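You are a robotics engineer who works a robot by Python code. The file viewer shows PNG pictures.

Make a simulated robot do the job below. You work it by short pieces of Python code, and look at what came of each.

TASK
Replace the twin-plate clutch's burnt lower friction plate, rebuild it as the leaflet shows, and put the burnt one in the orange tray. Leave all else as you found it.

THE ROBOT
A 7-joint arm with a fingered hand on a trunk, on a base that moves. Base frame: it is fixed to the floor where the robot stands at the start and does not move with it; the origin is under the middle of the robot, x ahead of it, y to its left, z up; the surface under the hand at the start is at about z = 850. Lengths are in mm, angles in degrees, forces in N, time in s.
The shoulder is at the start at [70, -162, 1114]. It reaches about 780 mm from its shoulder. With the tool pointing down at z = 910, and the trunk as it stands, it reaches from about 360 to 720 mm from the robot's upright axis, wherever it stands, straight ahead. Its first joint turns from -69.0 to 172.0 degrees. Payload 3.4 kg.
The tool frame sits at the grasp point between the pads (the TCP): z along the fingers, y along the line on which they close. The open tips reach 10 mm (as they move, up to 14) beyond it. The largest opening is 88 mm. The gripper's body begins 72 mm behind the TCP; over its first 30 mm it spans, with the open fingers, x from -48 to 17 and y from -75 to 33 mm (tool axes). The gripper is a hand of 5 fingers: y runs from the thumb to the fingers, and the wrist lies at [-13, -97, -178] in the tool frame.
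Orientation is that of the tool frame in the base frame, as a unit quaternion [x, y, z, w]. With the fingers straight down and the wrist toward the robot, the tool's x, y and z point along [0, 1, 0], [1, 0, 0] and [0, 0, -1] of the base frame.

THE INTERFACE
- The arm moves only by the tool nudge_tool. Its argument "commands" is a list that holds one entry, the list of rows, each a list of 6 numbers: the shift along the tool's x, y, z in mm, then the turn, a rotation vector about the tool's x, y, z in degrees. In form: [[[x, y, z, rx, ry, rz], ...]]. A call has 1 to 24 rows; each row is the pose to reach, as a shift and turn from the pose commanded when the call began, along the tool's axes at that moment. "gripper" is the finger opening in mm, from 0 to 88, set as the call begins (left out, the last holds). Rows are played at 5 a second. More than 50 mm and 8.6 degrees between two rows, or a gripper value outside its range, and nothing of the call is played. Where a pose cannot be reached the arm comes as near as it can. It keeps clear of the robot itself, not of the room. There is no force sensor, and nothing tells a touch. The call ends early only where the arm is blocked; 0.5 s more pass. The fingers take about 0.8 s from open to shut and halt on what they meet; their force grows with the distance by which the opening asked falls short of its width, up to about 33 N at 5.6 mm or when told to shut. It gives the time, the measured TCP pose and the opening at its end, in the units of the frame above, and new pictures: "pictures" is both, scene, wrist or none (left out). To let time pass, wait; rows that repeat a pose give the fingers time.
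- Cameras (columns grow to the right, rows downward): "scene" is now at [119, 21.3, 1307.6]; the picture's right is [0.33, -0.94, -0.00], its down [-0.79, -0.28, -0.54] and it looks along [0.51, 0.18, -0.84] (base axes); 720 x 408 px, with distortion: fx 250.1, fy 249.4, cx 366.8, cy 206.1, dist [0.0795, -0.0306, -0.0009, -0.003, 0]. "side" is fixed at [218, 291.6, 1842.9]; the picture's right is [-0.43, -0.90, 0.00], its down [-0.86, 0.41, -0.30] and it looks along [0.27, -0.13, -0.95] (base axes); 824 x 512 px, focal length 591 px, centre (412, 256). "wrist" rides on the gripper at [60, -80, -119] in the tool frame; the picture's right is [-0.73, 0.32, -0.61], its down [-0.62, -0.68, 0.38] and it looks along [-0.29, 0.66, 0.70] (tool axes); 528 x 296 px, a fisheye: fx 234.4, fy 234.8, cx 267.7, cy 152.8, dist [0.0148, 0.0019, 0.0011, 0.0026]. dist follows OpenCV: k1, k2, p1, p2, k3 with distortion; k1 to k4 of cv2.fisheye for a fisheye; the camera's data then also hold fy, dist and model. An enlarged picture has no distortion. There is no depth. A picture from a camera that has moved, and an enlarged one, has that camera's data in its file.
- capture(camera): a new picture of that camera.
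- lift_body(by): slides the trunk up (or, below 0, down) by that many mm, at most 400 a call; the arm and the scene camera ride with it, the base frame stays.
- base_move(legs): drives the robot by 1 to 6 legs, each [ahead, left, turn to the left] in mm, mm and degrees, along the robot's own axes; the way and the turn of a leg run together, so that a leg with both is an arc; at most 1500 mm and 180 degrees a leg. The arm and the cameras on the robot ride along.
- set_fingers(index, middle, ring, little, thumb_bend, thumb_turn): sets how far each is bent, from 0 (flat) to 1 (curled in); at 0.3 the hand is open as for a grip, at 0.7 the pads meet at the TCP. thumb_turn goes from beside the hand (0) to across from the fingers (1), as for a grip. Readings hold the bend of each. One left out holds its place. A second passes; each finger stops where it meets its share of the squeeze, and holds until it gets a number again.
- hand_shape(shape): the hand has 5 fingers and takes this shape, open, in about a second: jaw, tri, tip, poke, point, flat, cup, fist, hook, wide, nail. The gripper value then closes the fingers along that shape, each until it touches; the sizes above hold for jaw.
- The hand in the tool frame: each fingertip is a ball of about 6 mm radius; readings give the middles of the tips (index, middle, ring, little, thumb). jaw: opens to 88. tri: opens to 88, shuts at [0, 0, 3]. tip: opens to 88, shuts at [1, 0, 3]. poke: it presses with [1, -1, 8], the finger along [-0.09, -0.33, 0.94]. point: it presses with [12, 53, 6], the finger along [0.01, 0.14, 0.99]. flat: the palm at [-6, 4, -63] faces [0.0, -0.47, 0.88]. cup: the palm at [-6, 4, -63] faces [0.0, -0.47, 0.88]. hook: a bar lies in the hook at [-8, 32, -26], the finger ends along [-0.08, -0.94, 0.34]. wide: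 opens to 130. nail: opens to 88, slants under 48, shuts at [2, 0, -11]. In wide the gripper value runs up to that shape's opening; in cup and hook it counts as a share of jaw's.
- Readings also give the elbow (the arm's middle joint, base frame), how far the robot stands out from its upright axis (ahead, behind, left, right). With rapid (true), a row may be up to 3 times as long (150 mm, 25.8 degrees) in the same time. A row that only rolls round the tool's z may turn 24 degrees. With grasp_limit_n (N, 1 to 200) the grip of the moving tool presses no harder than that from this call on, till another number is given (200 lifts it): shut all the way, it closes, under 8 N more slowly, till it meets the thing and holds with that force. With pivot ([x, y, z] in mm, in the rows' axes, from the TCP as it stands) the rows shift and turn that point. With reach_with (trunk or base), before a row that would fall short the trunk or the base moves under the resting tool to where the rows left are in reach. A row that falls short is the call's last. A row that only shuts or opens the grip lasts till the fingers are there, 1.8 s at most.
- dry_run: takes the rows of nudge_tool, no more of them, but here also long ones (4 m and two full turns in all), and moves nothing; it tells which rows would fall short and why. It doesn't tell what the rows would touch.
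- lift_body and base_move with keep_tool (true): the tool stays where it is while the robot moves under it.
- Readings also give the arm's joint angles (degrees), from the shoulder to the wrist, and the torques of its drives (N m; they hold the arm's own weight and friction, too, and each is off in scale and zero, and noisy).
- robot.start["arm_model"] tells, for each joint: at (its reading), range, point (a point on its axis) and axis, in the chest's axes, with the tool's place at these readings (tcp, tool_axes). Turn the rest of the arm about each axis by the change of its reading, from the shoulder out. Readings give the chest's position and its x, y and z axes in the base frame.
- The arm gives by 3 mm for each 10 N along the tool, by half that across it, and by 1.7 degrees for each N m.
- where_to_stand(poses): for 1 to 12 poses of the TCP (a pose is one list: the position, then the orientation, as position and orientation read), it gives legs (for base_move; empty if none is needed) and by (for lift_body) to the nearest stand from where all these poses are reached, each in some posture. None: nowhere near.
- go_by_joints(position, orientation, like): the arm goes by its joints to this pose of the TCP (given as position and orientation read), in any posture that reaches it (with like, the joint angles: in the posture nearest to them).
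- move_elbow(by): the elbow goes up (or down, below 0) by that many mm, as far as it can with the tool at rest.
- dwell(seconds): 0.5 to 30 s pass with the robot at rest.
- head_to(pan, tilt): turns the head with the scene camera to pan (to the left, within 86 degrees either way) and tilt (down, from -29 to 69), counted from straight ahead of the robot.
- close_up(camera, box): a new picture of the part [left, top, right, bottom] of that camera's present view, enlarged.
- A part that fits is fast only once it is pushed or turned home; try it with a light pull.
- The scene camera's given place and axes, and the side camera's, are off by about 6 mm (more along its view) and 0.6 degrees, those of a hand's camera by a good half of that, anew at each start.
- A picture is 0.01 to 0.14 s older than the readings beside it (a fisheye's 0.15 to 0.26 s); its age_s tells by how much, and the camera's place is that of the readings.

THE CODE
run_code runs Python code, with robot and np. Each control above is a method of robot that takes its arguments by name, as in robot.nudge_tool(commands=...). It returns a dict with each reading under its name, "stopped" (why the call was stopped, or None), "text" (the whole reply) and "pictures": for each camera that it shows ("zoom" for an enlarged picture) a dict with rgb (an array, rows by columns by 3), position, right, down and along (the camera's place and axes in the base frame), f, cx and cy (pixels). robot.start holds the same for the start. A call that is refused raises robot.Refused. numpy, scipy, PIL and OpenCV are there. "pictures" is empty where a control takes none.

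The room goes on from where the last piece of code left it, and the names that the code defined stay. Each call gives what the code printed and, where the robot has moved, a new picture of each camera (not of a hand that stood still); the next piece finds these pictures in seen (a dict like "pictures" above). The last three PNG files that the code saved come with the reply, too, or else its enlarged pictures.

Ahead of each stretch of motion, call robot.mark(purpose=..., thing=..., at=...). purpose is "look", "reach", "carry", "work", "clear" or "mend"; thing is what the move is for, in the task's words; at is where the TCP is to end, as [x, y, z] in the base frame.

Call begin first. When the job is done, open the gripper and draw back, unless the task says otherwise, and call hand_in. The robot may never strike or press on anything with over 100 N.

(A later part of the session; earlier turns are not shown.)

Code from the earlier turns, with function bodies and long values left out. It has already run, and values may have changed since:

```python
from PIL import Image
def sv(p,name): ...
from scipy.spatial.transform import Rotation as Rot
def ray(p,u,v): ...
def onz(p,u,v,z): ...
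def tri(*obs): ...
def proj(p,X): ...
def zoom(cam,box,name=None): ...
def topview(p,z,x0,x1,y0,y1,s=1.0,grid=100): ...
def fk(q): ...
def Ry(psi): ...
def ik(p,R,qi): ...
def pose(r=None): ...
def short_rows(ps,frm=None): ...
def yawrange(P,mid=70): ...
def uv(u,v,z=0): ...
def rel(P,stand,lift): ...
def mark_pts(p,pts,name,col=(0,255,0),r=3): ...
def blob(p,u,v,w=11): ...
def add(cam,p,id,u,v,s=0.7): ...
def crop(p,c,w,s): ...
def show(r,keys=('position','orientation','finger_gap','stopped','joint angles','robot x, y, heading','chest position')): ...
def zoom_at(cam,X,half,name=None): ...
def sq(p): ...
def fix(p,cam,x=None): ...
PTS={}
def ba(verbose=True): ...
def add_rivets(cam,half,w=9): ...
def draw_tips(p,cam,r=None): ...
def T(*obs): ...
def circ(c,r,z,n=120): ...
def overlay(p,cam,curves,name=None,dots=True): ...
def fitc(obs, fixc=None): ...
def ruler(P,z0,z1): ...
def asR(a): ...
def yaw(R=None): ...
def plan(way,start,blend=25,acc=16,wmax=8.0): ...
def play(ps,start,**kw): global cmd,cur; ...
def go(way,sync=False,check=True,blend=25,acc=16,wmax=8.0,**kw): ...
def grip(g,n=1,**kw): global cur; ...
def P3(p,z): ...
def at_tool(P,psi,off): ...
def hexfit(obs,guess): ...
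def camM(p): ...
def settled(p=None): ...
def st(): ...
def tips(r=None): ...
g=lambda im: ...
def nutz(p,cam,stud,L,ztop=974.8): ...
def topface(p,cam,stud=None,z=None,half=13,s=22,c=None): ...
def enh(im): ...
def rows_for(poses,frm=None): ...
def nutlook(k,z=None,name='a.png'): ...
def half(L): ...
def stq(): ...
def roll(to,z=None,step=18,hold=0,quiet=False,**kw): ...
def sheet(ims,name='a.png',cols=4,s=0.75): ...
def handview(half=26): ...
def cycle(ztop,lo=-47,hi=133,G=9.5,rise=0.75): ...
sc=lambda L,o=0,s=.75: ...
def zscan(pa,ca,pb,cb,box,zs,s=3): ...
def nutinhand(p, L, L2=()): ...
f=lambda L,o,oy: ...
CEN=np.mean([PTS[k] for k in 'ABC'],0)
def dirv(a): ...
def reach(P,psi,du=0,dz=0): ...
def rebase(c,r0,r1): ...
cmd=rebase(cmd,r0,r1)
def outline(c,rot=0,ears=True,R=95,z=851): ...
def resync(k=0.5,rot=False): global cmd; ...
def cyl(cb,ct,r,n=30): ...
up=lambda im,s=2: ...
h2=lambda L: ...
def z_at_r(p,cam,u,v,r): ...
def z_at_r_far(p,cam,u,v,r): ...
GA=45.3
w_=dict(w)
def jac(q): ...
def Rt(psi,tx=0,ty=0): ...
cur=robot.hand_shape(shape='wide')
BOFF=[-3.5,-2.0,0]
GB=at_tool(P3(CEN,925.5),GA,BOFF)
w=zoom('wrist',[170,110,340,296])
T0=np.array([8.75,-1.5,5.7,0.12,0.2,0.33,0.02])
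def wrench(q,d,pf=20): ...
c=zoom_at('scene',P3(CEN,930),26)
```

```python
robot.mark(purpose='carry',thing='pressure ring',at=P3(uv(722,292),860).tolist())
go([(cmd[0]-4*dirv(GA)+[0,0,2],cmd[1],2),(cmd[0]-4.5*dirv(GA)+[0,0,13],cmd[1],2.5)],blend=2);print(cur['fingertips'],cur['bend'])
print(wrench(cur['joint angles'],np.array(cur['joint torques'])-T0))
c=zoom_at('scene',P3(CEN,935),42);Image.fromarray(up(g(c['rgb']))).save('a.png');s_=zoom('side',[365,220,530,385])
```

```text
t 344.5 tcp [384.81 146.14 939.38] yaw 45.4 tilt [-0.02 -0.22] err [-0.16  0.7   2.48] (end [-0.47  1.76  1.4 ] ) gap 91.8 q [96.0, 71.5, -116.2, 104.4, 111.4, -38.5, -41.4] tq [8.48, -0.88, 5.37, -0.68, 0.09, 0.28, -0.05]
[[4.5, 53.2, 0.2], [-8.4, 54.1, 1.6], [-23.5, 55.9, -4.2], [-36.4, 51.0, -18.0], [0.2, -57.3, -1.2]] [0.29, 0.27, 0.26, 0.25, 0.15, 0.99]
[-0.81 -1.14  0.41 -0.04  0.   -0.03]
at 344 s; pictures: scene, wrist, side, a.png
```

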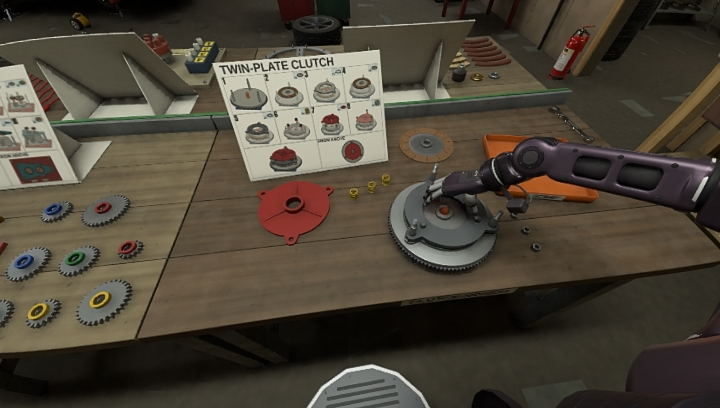

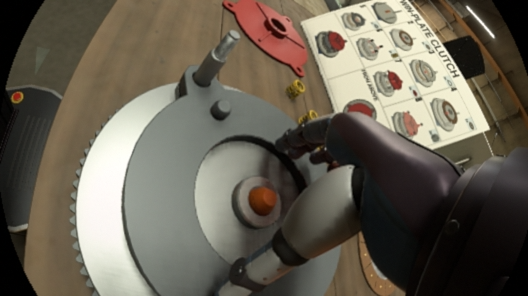

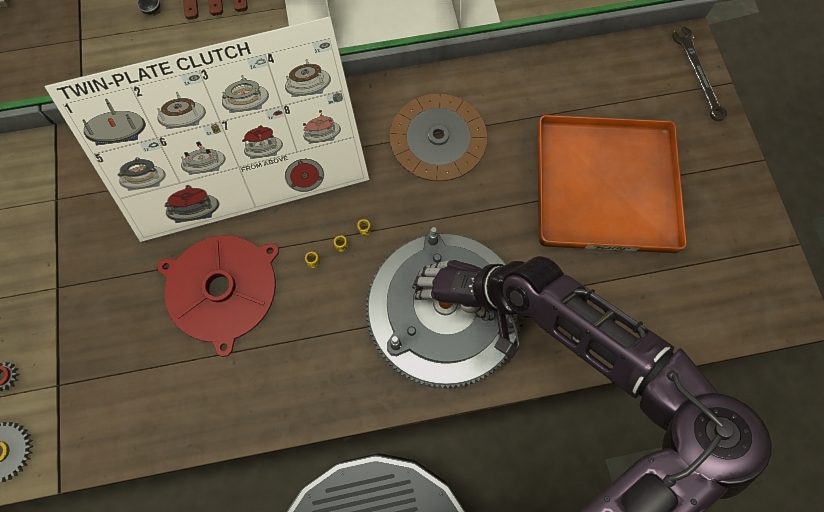

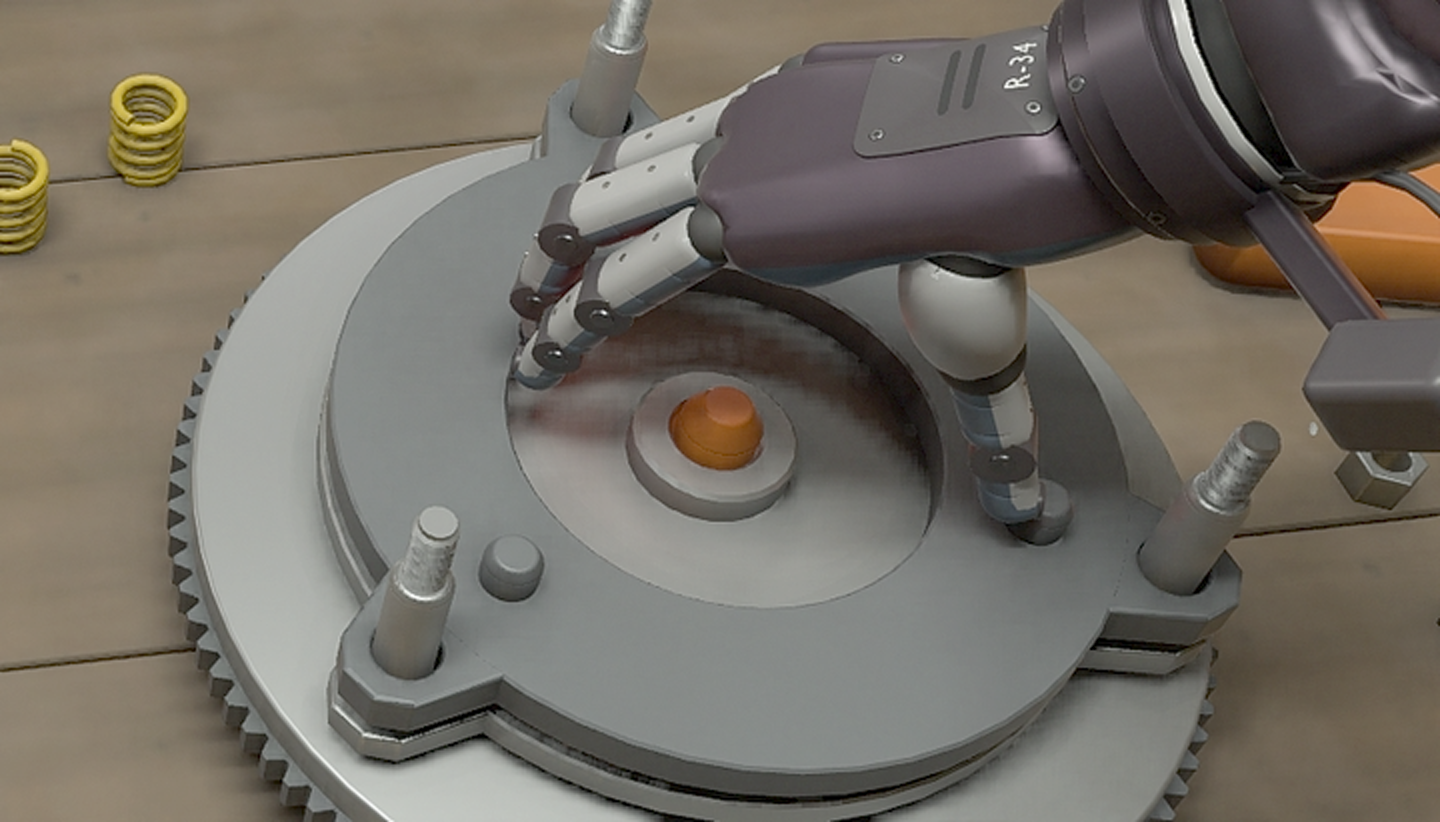

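```python
GP=105.3
GR=P3(CEN-73.6*dirv(GP),924)
robot.mark(purpose='mend',thing='pressure ring',at=GR.tolist())
go([(P3(cmd[0],975),GA+5,25),(P3(GR,985),GP),(P3(GR,965),GP,20)],blend=20,gripper=80)
cur=robot.hand_shape(shape='tri')
go([(P3(GR,940),GP,8)],gripper=56);print(cur['fingertips'])
w=zoom_at('wrist',P3(GR,926),60);w_=dict(w);w_['rgb']=g(draw_tips(w,'wrist'));overlay(w_,'wrist',[circ(CEN,95,926,200),circ(CEN,52.3,926,120)],'a.png')
```

```text
DRY would fall short: row 9, 10, 11, 12 (row 9: joint 3, 6 at its end (1 is at the shoulder); short by 5.0 mm and 3.0 degrees; no clear posture reaches the last pose from here; it does with the base 100.0 mm ahead and 0.0 to the left; it does with the tool turned by [-14.0, -4.0, 0.0] degrees about the base axes; with reach_with the robot looks for a place from which the rows are in reach)
fingertips at the last pose, as now bent (base frame): [[394.0, 130.0, 965.0], [408.0, 134.0, 963.0], [422.0, 139.0, 968.0], [435.0, 139.0, 983.0], [427.0, 25.0, 967.0]]
Traceback (most recent call last):
  File "code86", line 5, in <module>
    go([(P3(cmd[0],975),GA+5,25),(P3(GR,985),GP),(P3(GR,965),GP,20)],blend=20,gripper=80)
    ~~^^^^^^^^^^^^^^^^^^^^^^^^^^^^^^^^^^^^^^^^^^^^^^^^^^^^^^^^^^^^^^^^^^^^^^^^^^^^^^^^^^^
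  File "code18", line 49, in go
    if s: print('DRY',t);raise RuntimeError('unreachable')
                         ^^^^^^^^^^^^^^^^^^^^^^^^^^^^^^^^^
RuntimeError: unreachable
at 344 s; pictures: scene, wrist, side
```

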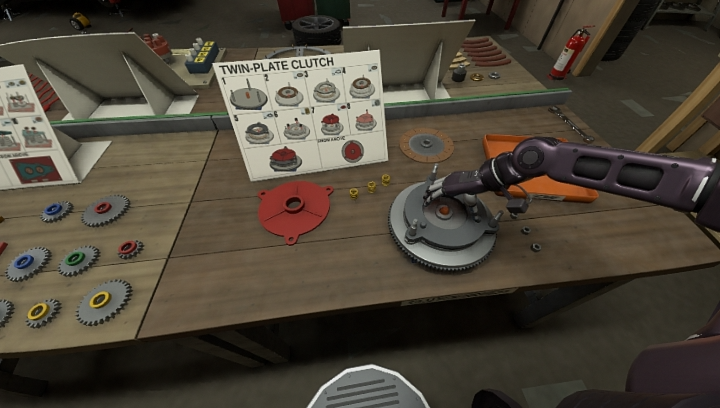

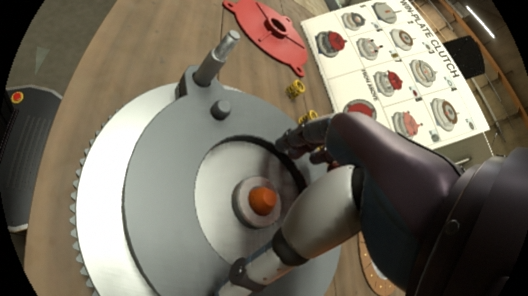

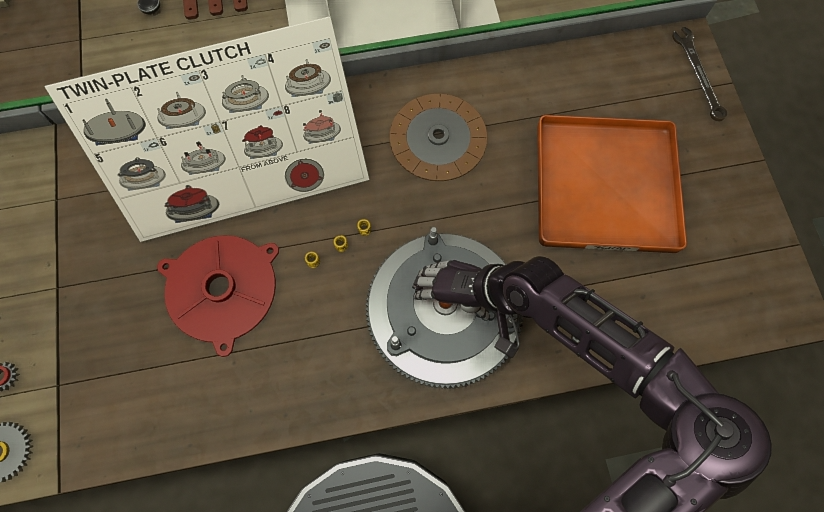

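```python
GP=-14.7
GR=P3(CEN-73.6*dirv(GP),924)
S2_=uv(722,292);S1_=uv(490,292)
base=[(P3(cmd[0],975),Ry(40)),(P3(GR,985),Ry(GP)),(GR,Ry(GP)),(P3(GR,1000),Rt(GP,-7))]
for S_ in(S2_,S1_):
  for a in (-14.7,15,45.3,75,105.3):
    print(S_[:2],a,short_rows(base+[(P3(S_-73.6*dirv(a),1000),Rt(a,-7)),(P3(S_-73.6*dirv(a),860),Rt(a,-5))],cmd)[1][:130])
```

```text
[457.24 629.97] -14.7 would fall short: row 4, 5, 6 (row 4: joint 4 at its end (1 is at the shoulder); short by 30.0 mm and 3.0 degrees; no clear postur
[457.24 629.97] 15 would fall short: row 4, 5, 6 (row 4: joint 4 at its end (1 is at the shoulder); short by 30.0 mm and 3.0 degrees; another posture
[457.24 629.97] 45.3 would fall short: row 4, 5, 6 (row 4: joint 4 at its end (1 is at the shoulder); short by 30.0 mm and 3.0 degrees; another posture
[457.24 629.97] 75 would fall short: row 4, 5 (row 4: joint 4 at its end (1 is at the shoulder); short by 30.0 mm and 3.0 degrees; another posture of
[457.24 629.97] 105.3 would fall short: row 4, 5 (row 4: joint 4 at its end (1 is at the shoulder); short by 30.0 mm and 3.0 degrees; another posture of
[401.33 404.93] -14.7 would fall short: row 4, 5, 6 (row 4: joint 4 at its end (1 is at the shoulder); short by 30.0 mm and 3.0 degrees; the last pose i
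[401.33 404.93] 15 would fall short: row 4, 5, 6 (row 4: joint 4 at its end (1 is at the shoulder); short by 30.0 mm and 3.0 degrees; another posture
[401.33 404.93] 45.3 would fall short: row 4, 5 (row 4: joint 4 at its end (1 is at the shoulder); short by 30.0 mm and 3.0 degrees; another posture of
[401.33 404.93] 75 would fall short: row 4, 5 (row 4: joint 4 at its end (1 is at the shoulder); short by 30.0 mm and 3.0 degrees; another posture of
[401.33 404.93] 105.3 would fall short: row 4, 5 (row 4: joint 4 at its end (1 is at the shoulder); short by 30.0 mm and 3.0 degrees; another posture of
at 344 s; pictures: scene, wrist, side
```

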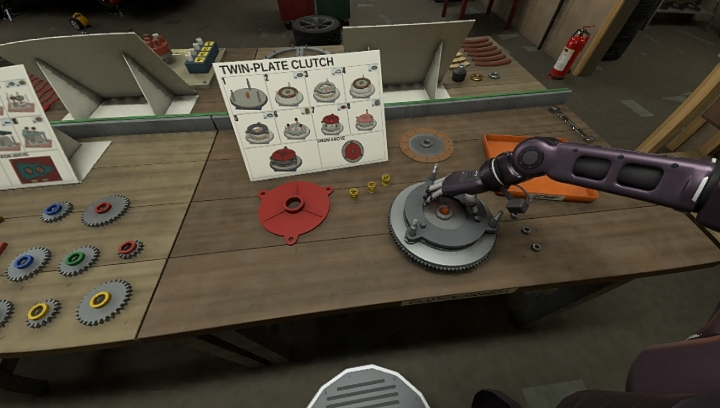

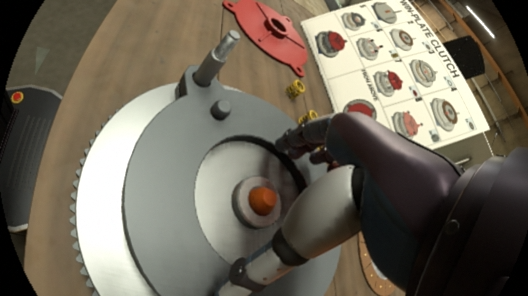

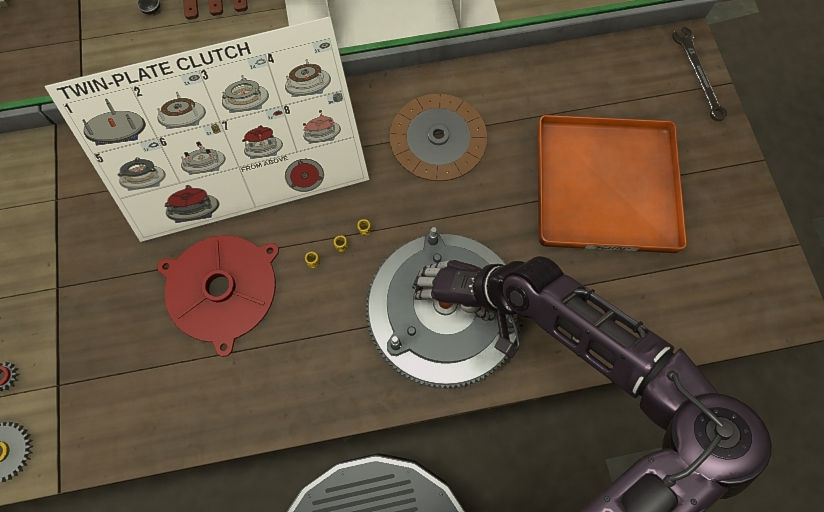

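```python
GR=P3(CEN+73.7*dirv(GA),924.5)
robot.mark(purpose='mend',thing='pressure ring',at=GR.tolist())
go([(P3(cmd[0]+10*dirv(GA),960),GA,20),(P3(GR,958),GA,25)],blend=15,gripper=80)
cur=robot.hand_shape(shape='tri')
go([(P3(GR,937),GA,7)],gripper=56)
resync(0.5)
go([(GR,GA,5)])
def torq(n=3):
    global cur
    L=[cur['joint torques']];P=[]
    for i in range(n-1): cur=robot.dwell(seconds=0.5);L.append(cur['joint torques'])
    return np.mean(L,0)
TB=torq(3);print(TB);st();print(cur['fingertips'])
c=zoom_at('scene',P3(GR,926),22);Image.fromarray(g(draw_tips(c,'scene'))).save('a.png')
```

```text
t 345.9 tcp [445.16 202.87 955.78] yaw 45.5 tilt [-0.05 -0.06] err [-0.83  0.75 -2.22] (end [-0.28  0.58 -1.4 ] ) gap 77.9 q [100.6, 57.9, -118.4, 101.2, 109.8, -35.8, -29.1] tq [10.02, -1.33, 5.85, -0.39, 0.2, 0.49, -0.05]
t 348.2 tcp [446.08 204.16 935.76] yaw 45.5 tilt [ 0.07 -0.14] err [ 0.1   2.04 -1.24] (end [-0.68  0.38 -1.1 ] ) gap 55.8 q [97.3, 57.0, -118.3, 99.8, 109.1, -33.3, -30.2] tq [10.87, -0.99, 5.5, -0.25, 0.19, 0.39, -0.03]
t 349.1 tcp [446.   202.43 926.78] yaw 45.4 tilt [ 0.07 -0.01] err [0.01 0.31 2.28] (end [-0.48  0.18  1.5 ] ) gap 55.8 q [95.6, 56.7, -118.1, 98.8, 109.1, -32.4, -31.3] tq [10.31, -1.75, 5.86, -0.5, 0.2, 0.41, 0.0]
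[10.54 -1.43  5.88 -0.37  0.22  0.37  0.  ]
t 350.1 tcp [446.07 202.48 926.76] yaw 45.4 tilt [ 0.05 -0.02] err [0.09 0.36 2.26] (end [-0.48  0.28  1.5 ] ) gap 55.8 q [95.6, 56.7, -118.1, 98.8, 109.1, -32.4, -31.2] tq [10.45, -1.25, 5.88, -0.34, 0.24, 0.35, 0.0]
[[6.8, 33.6, 3.8], [-7.1, 34.4, 3.1], [-20.4, -5.5, -47.6], [-31.1, -6.9, -51.9], [-1.1, -33.9, 3.1]]
at 350 s; pictures: scene, wrist, side, a.png
```

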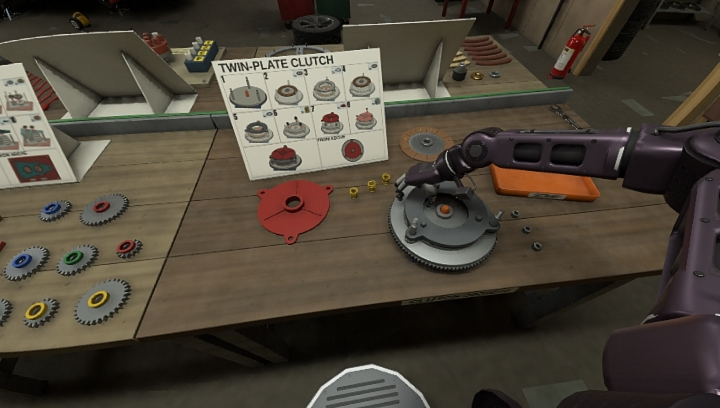

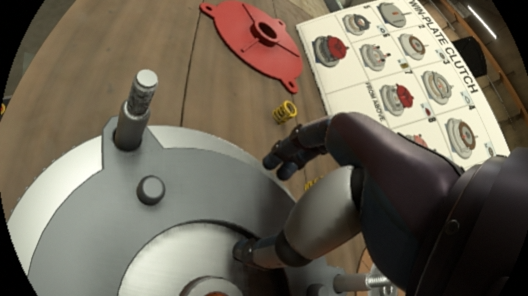

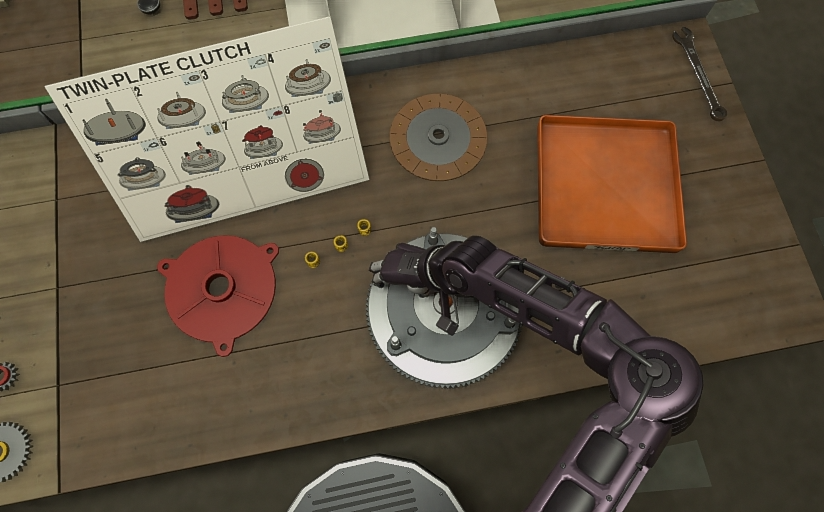

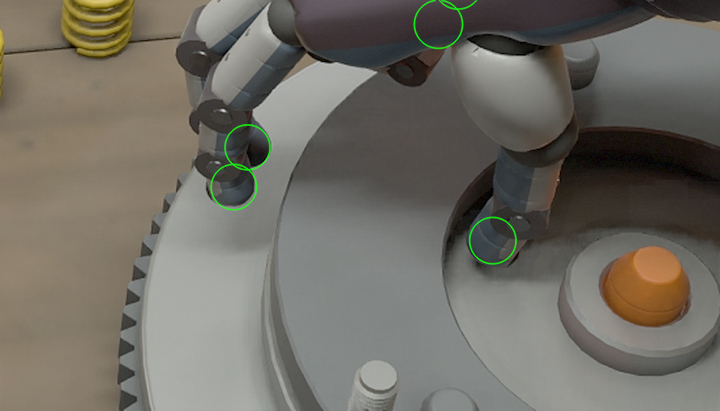

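```python
go([(cmd[0]+[0,0,-2.4],cmd[1],2)])
grip(0,2)
zg=cmd[0][2];print(wrench(cur['joint angles'],np.array(cur['joint torques'])-TB))
go([(cmd[0]+[0,0,6],cmd[1],2)])
Tq=torq(3);st();print(Tq-TB,wrench(cur['joint angles'],Tq-TB,5),cur['fingertips'])
c=zoom_at('scene',P3(CEN,935),42);Image.fromarray(up(g(c['rgb']))).save('a.png');s_=zoom('side',[365,220,530,385])
```

```text
t 350.8 tcp [448.77 201.93 924.14] yaw 45.4 tilt [ 0.05 -0.11] err [ 2.79 -0.18  2.04] (end [1.52 0.58 0.7 ] ) gap 55.8 q [95.1, 56.4, -118.0, 98.5, 109.1, -32.1, -31.4] tq [10.2, -0.66, 5.6, -0.57, 0.23, 0.46, -0.02]
t 352.6 tcp [448.56 202.05 924.05] yaw 45.4 tilt [ 0.01 -0.12] err [ 2.58 -0.07  1.95] (end [1.32 0.68 0.7 ] ) gap 28.0 q [95.1, 56.4, -118.0, 98.5, 109.1, -32.2, -31.4] tq [11.45, -0.17, 5.4, -1.03, -0.06, 0.43, 0.04]
tips [[4.6, 21.0, 2.7], [-7.0, 21.1, 3.5], [-20.9, -6.5, -49.7], [-30.1, -5.9, -55.1], [-0.2, -26.9, 1.9]]
[-2.   -1.42 -0.43 -0.    0.06  0.07]
t 353.6 tcp [448.72 202.76 924.84] yaw 45.4 tilt [-0.17 -0.14] err [ 2.74  0.64 -3.26] (end [ 1.32 -0.12 -4.6 ] ) gap 24.0 q [95.5, 56.6, -118.1, 98.8, 108.7, -32.4, -30.8] tq [14.02, 0.05, 8.71, -0.04, 0.54, 0.78, -0.03]
t 354.6 tcp [448.78 202.24 926.23] yaw 45.4 tilt [ 0.01 -0.23] err [ 2.79  0.12 -1.87] (end [ 1.42 -0.12 -4.1 ] ) gap 24.0 q [95.4, 56.6, -118.0, 98.9, 108.7, -32.3, -30.8] tq [14.71, -1.06, 9.05, -0.51, 0.56, 1.01, 0.02]
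[4.   0.91 3.09 0.05 0.33 0.54 0.  ] [  0.28  -1.73 -10.25  -0.03  -0.04  -0.04] [[6.5, 19.9, 2.7], [-3.3, 20.4, 2.7], [-20.4, -4.0, -54.6], [-31.1, -3.7, -59.8], [-0.3, -27.0, 3.3]]
at 355 s; pictures: scene, wrist, side, a.png
```

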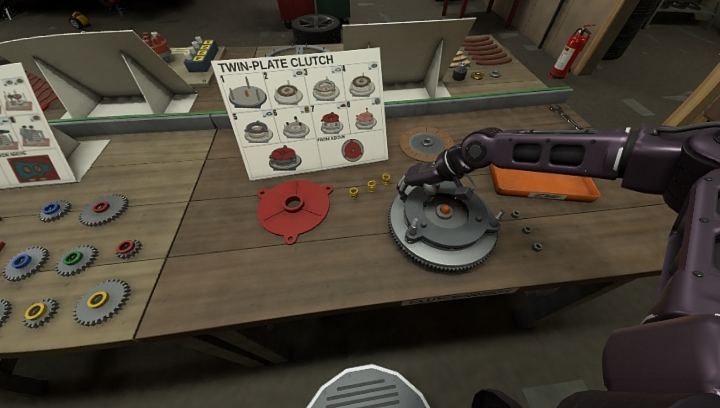

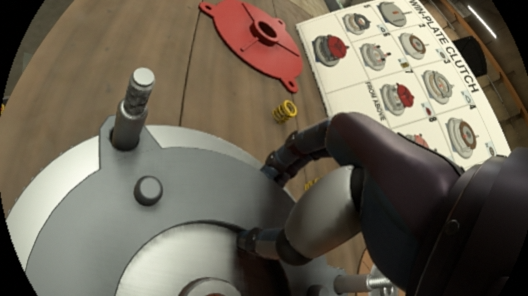

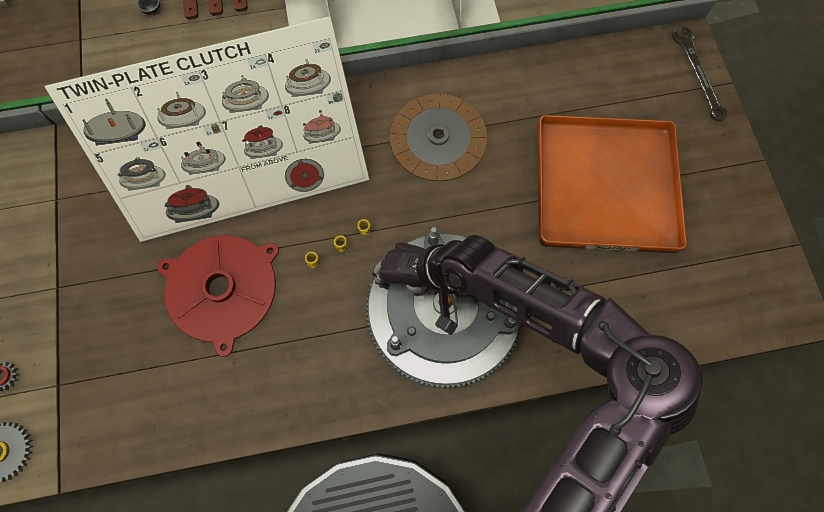

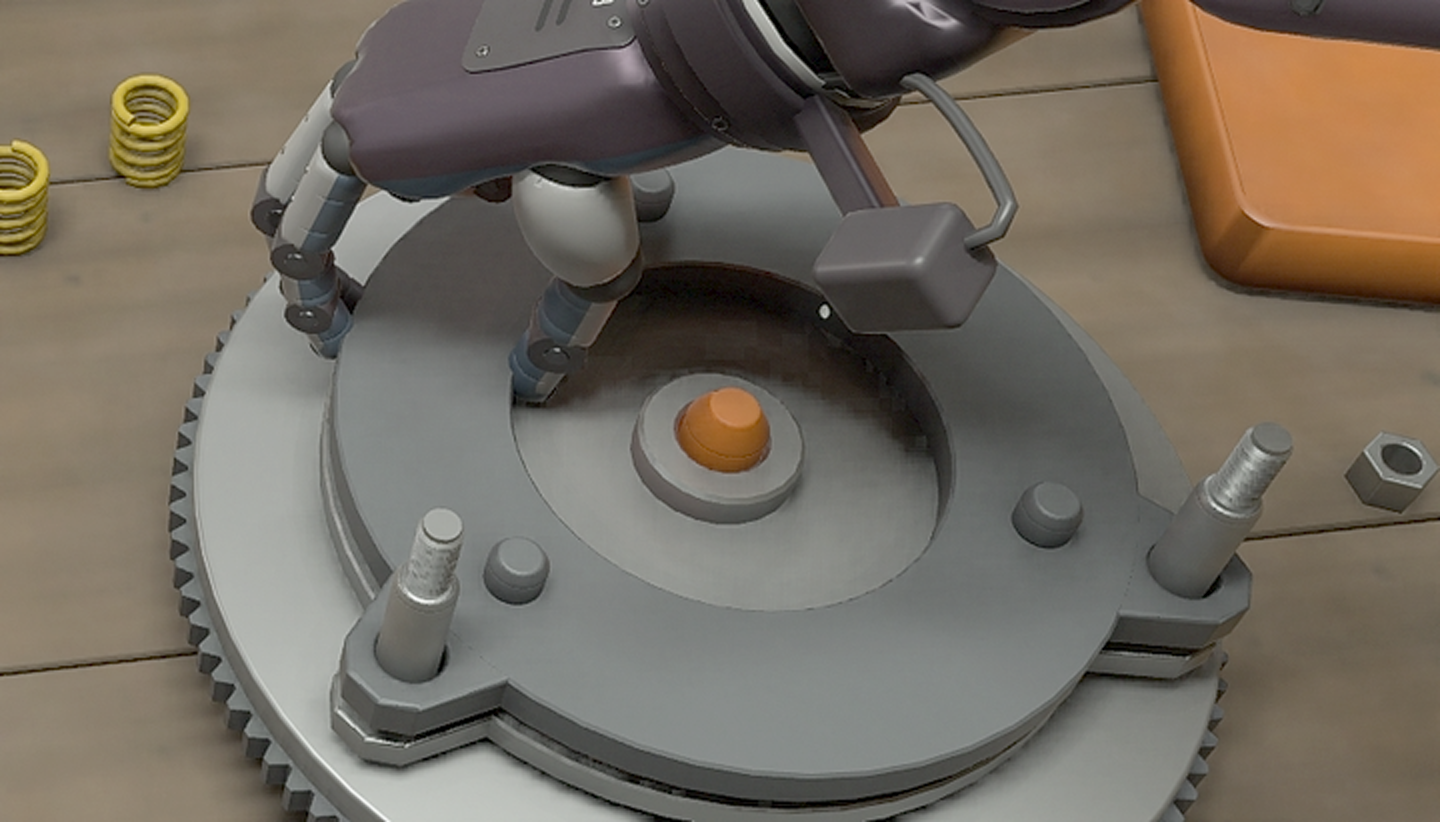

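```python
pz=cmd[0].copy();ims=[]
def two():
    a=zoom_at('scene',P3(GR,922),13);b=zoom_at('scene',P3(PTS['B'],918),10);return [g(a['rgb'][:,100:620]),g(b['rgb'][:,100:620])]
ims+=two()
for i,th in enumerate((1.5,3.0,4.5)):
    play([(pz+[0,0,0.7*(i+1)],Rt(GA,th))],cmd)
    Tq=np.array(cur['joint torques']);p,R=settled()
    print(th,'z',round((p[2]+pose()[0][2])/2,1),'tilt',np.degrees(Rot.from_matrix(Ry(GA).T@R).as_rotvec()),'F',wrench(cur['joint angles'],Tq-TB,5)[:3],'d',Tq-TB,[cur['fingertips'][k] for k in(0,1,4)],cur['finger_gap'])
    ims+=two()
sheet(ims,cols=4,s=.75)
```

```text
1.5 z 924.4 tilt [ 1.28 -0.16 -0.13] F [ -1.97  -3.76 -11.72] d [ 5.31  1.43  3.03 -1.27  0.09  0.47  0.15] [[8.2, 20.1, 4.2], [-12.6, 19.8, 3.6], [-0.3, -27.0, 3.3]] 23.9
3.0 z 925.4 tilt [ 2.3 -0.2 -0.2] F [ -1.43  -5.32 -12.57] d [ 5.43  1.53  2.93 -1.41  0.11  0.21  0.1 ] [[8.2, 20.1, 4.2], [-12.6, 19.8, 3.6], [-0.3, -27.0, 3.3]] 23.9
4.5 z 927.6 tilt [ 3.8  -0.13  0.13] F [  0.23  -6.03 -11.74] d [ 4.45  0.78  2.83 -0.78  0.13 -0.19  0.03] [[8.2, 20.1, 4.2], [-9.4, 20.1, 3.3], [-0.3, -27.0, 3.3]] 23.6
at 356 s; pictures: scene, wrist, side, a.png
```

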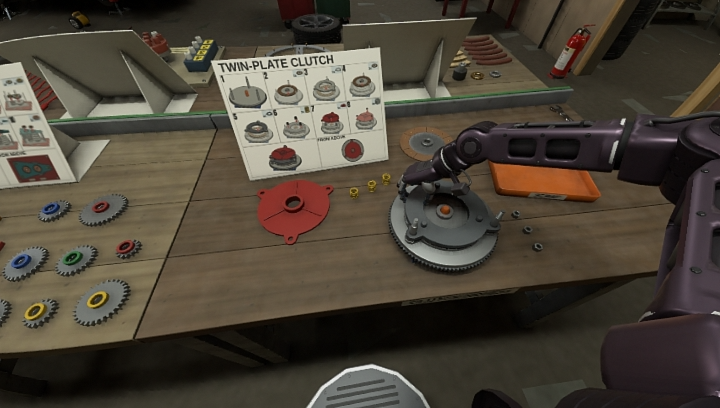

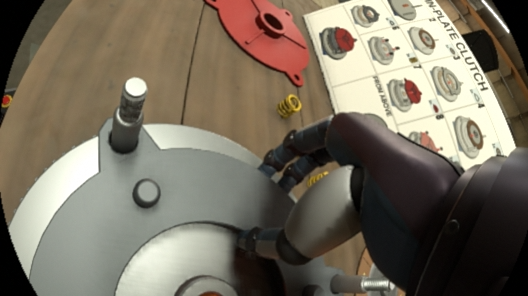

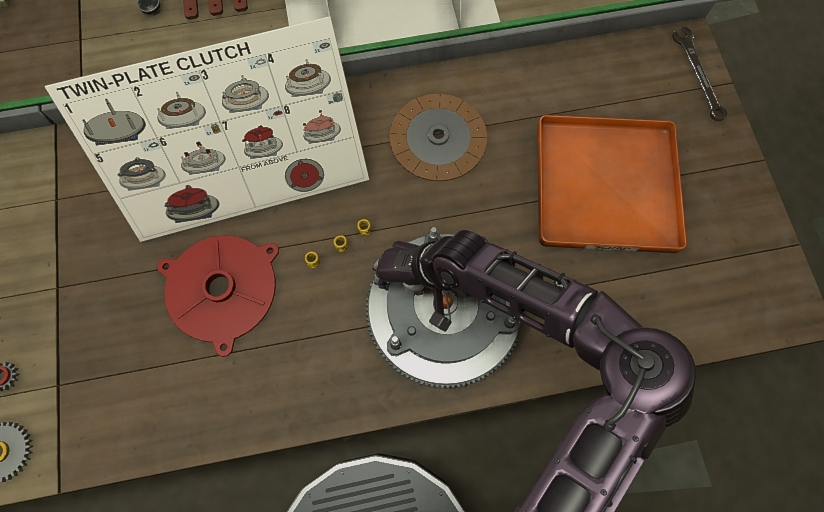

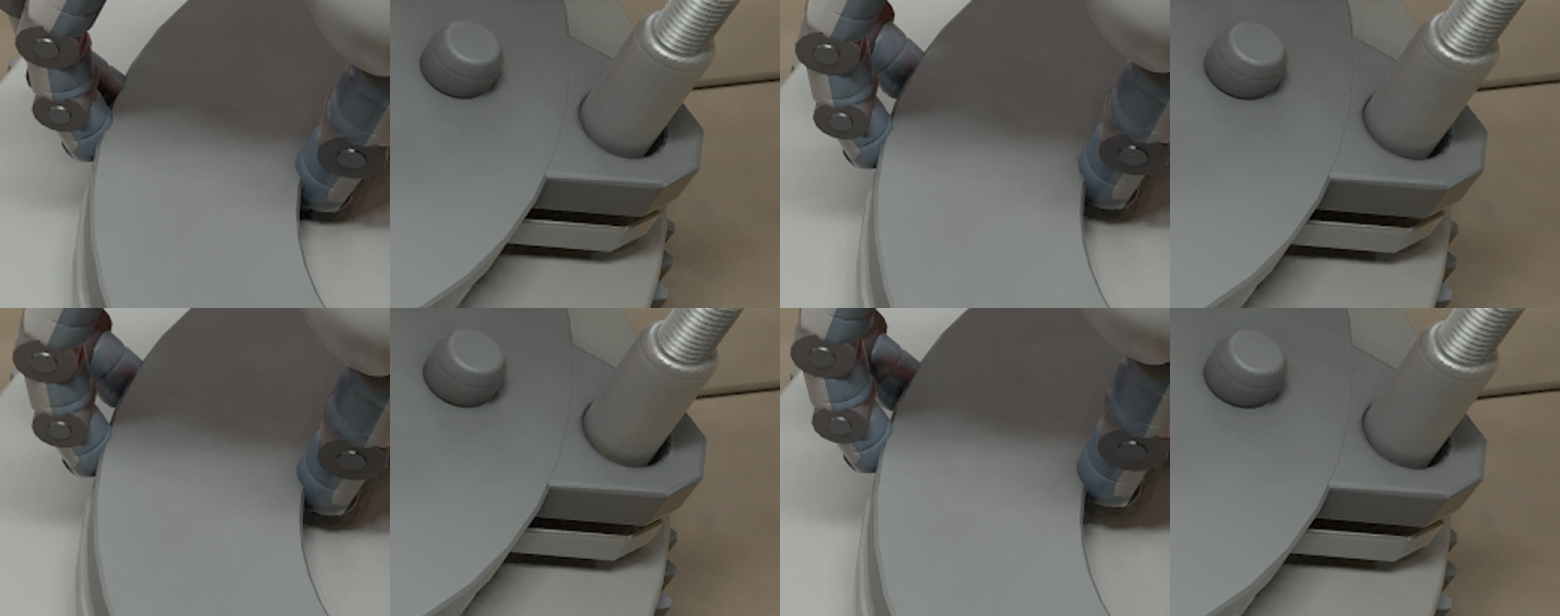

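```python
ims=[]
for i,th in enumerate((6.0,7.5,9.0,10.5)):
    play([(pz+[0,0,2.1+0.3*(i+1)]+0.4*(i+1)*dirv(GA),Rt(GA,th))],cmd)
    Tq=np.array(cur['joint torques']);p,R=settled()
    print(th,'z',round((p[2]+pose()[0][2])/2,1),'tilt',np.degrees(Rot.from_matrix(Ry(GA).T@R).as_rotvec()),'F',wrench(cur['joint angles'],Tq-TB,5)[:3],'d',Tq-TB,[cur['fingertips'][k] for k in(0,1,4)],cur['finger_gap'])
    ims+=two()
    if cur['finger_gap']<18: break
sheet(ims,cols=4,s=.75)
```

```text
6.0 z 934.8 tilt [ 5.55 -0.21  0.21] F [-0.33 -1.17  2.77] d [-0.84 -0.62 -1.39 -0.4  -0.24 -0.53  0.01] [[6.0, 5.4, 0.8], [-7.7, 3.1, -1.4], [0.1, 6.9, -9.7]] 12.2
at 357 s; pictures: scene, wrist, side, a.png
```

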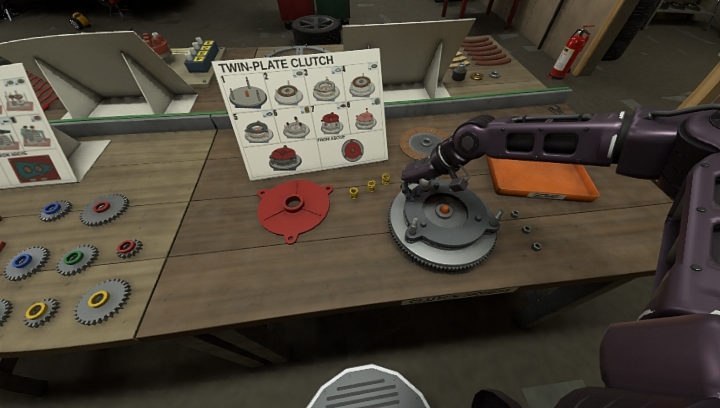

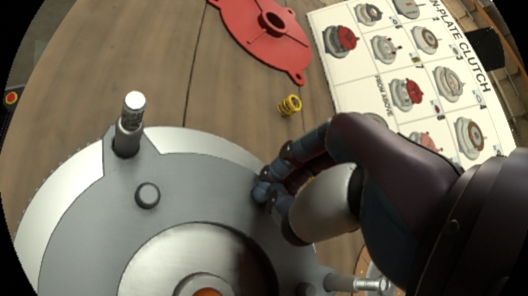

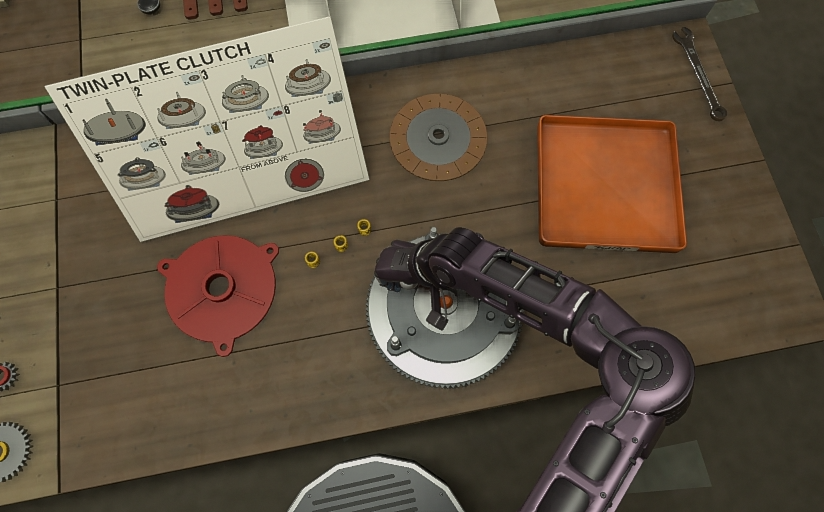

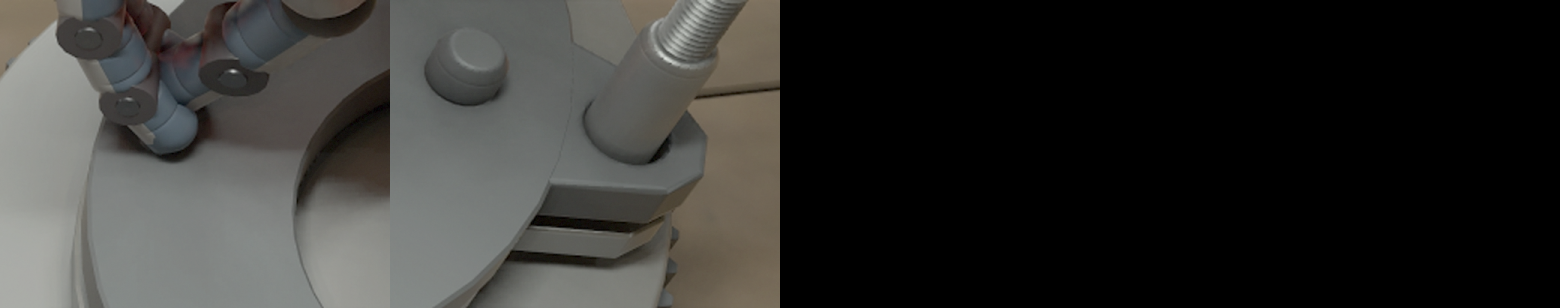

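```python
BOFF=[0,-1.0,0]
RB=Rt(GA,1.0)
GB=at_tool(P3(CEN,924.3),RB,BOFF)
robot.mark(purpose='mend',thing='pressure ring',at=GB.tolist())
go([(P3(cmd[0],955),Rt(GA,3),12),(P3(GB,956),RB,25)],blend=15)
go([(P3(GB,936),RB,6)],gripper=64)
p,R=settled();e=(p+pose()[0])/2-cmd[0];print(e);cmd=(cmd[0]+0.8*e,cmd[1])
go([(GB,RB,4)]);print(cur['fingertips'])
TB=np.array([8.75,-1.45,5.65,0.12,0.2,0.3,0.02]);print(wrench(cur['joint angles'],np.array(cur['joint torques'])-TB,5)[:3])
c=zoom_at('scene',P3(CEN,930),26);Image.fromarray(up(g(draw_tips(c,'scene')))).save('a.png')
```

```text
t 359.1 tcp [395.25 149.79 956.88] yaw 45.1 tilt [-0.43 -1.09] err [ 0.4  -0.66  0.88] (end [-1.05 -0.04  0.5 ] ) gap 0.1 q [100.9, 69.9, -117.7, 104.8, 110.6, -40.8, -37.3] tq [8.73, -2.75, 5.69, -0.79, 0.3, 0.25, 0.02]
t 360.4 tcp [395.71 150.04 937.9 ] yaw 45.0 tilt [-0.55 -0.98] err [ 0.87 -0.41  1.9 ] (end [-0.55  0.96  0.5 ] ) gap 62.9 q [97.8, 69.0, -117.8, 103.6, 110.5, -38.2, -38.7] tq [8.36, -1.73, 5.63, -0.22, 0.2, 0.4, -0.03]
[0.16 0.28 1.2 ]
t 361.4 tcp [395.49 149.77 925.92] yaw 45.0 tilt [-0.46 -1.12] err [ 0.64 -0.68  1.64] (end [ 0.95 -1.24  0.32] ) gap 62.9 q [95.9, 68.6, -117.8, 102.6, 110.7, -36.8, -40.1] tq [8.45, -2.08, 5.5, -0.21, 0.21, 0.37, 0.01]
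[[6.6, 38.6, 3.1], [-7.8, 37.6, 4.1], [-21.1, -5.4, -46.3], [-29.9, -7.4, -52.1], [0.2, -39.0, 1.9]]
[-0.41  0.9   1.22]
at 361 s; pictures: scene, wrist, side, a.png
```

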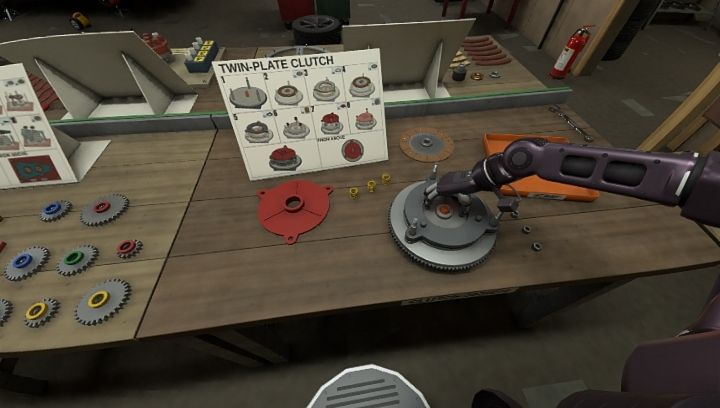

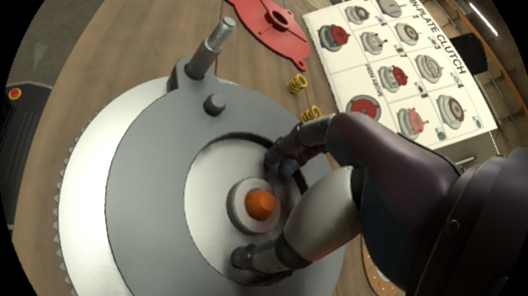

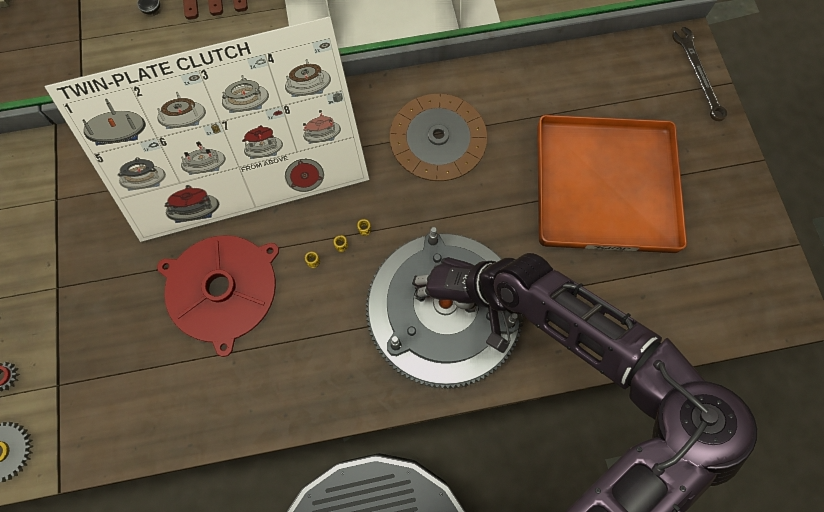

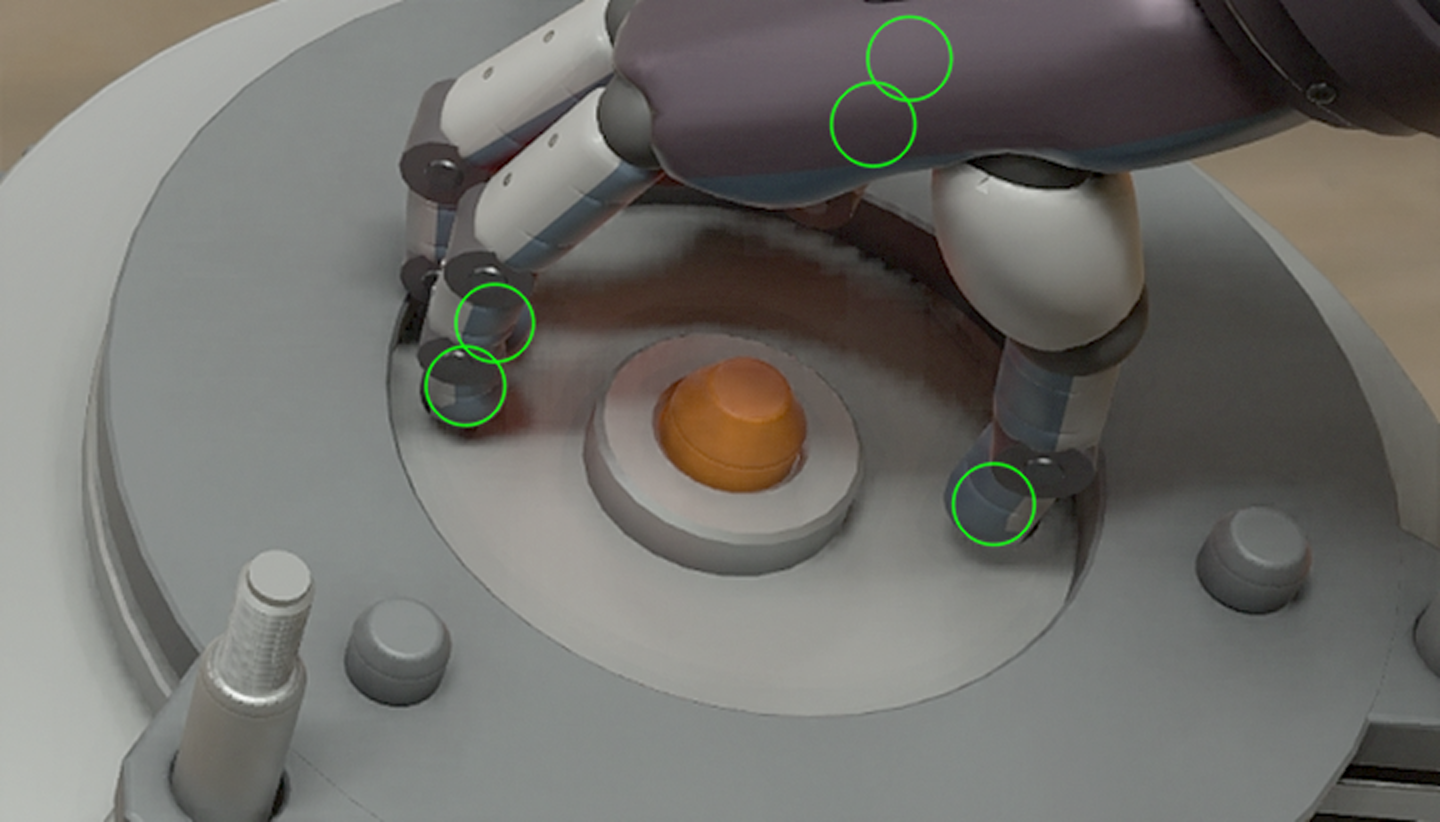

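```python
RB=Rt(GA,2.5)
play([(cmd[0]+[0,0,-0.6],Rt(GA,2)),(cmd[0]+[0,0,-1.2],RB),(cmd[0]+[0,0,-1.2],RB)],cmd,gripper=88);st();print(cur['fingertips'],cur['bend'])
TB=np.array([8.55,-1.8,5.55,-0.1,0.2,0.25,0.0]);print(wrench(cur['joint angles'],np.array(cur['joint torques'])-TB,20)[:3]);print(tips())
c=zoom_at('scene',P3(CEN,930),26);Image.fromarray(up(g(draw_tips(c,'scene')))).save('a.png')
w=zoom('wrist',[170,110,340,296]);Image.fromarray(g(draw_tips(w,'wrist'))).save('b.png')
```

```text
t 362.5 tcp [394.28 149.7  925.38] yaw 45.3 tilt [-1.25 -1.63] err [-0.57 -0.74  2.3 ] (end [-0.95 -1.44  1.32] ) gap 77.7 q [95.8, 67.7, -118.4, 102.1, 110.0, -36.8, -39.5] tq [7.33, -3.54, 4.56, 1.18, 0.42, 0.48, 0.04]
[[6.7, 46.7, 2.8], [-8.5, 42.7, 3.5], [-21.1, -5.4, -46.3], [-29.9, -7.4, -52.1], [0.8, -45.4, 2.2]] [0.33, 0.36, 0.95, 0.96, 0.36, 1.0]
[1.2  4.98 4.98]
[[422.3  187.37 920.88]
 [430.27 173.81 920.4 ]
 [406.43 132.21 971.91]
 [411.4  124.76 977.82]
 [361.71 117.85 924.73]]
at 364 s; pictures: scene, wrist, side, a.png, b.png
```

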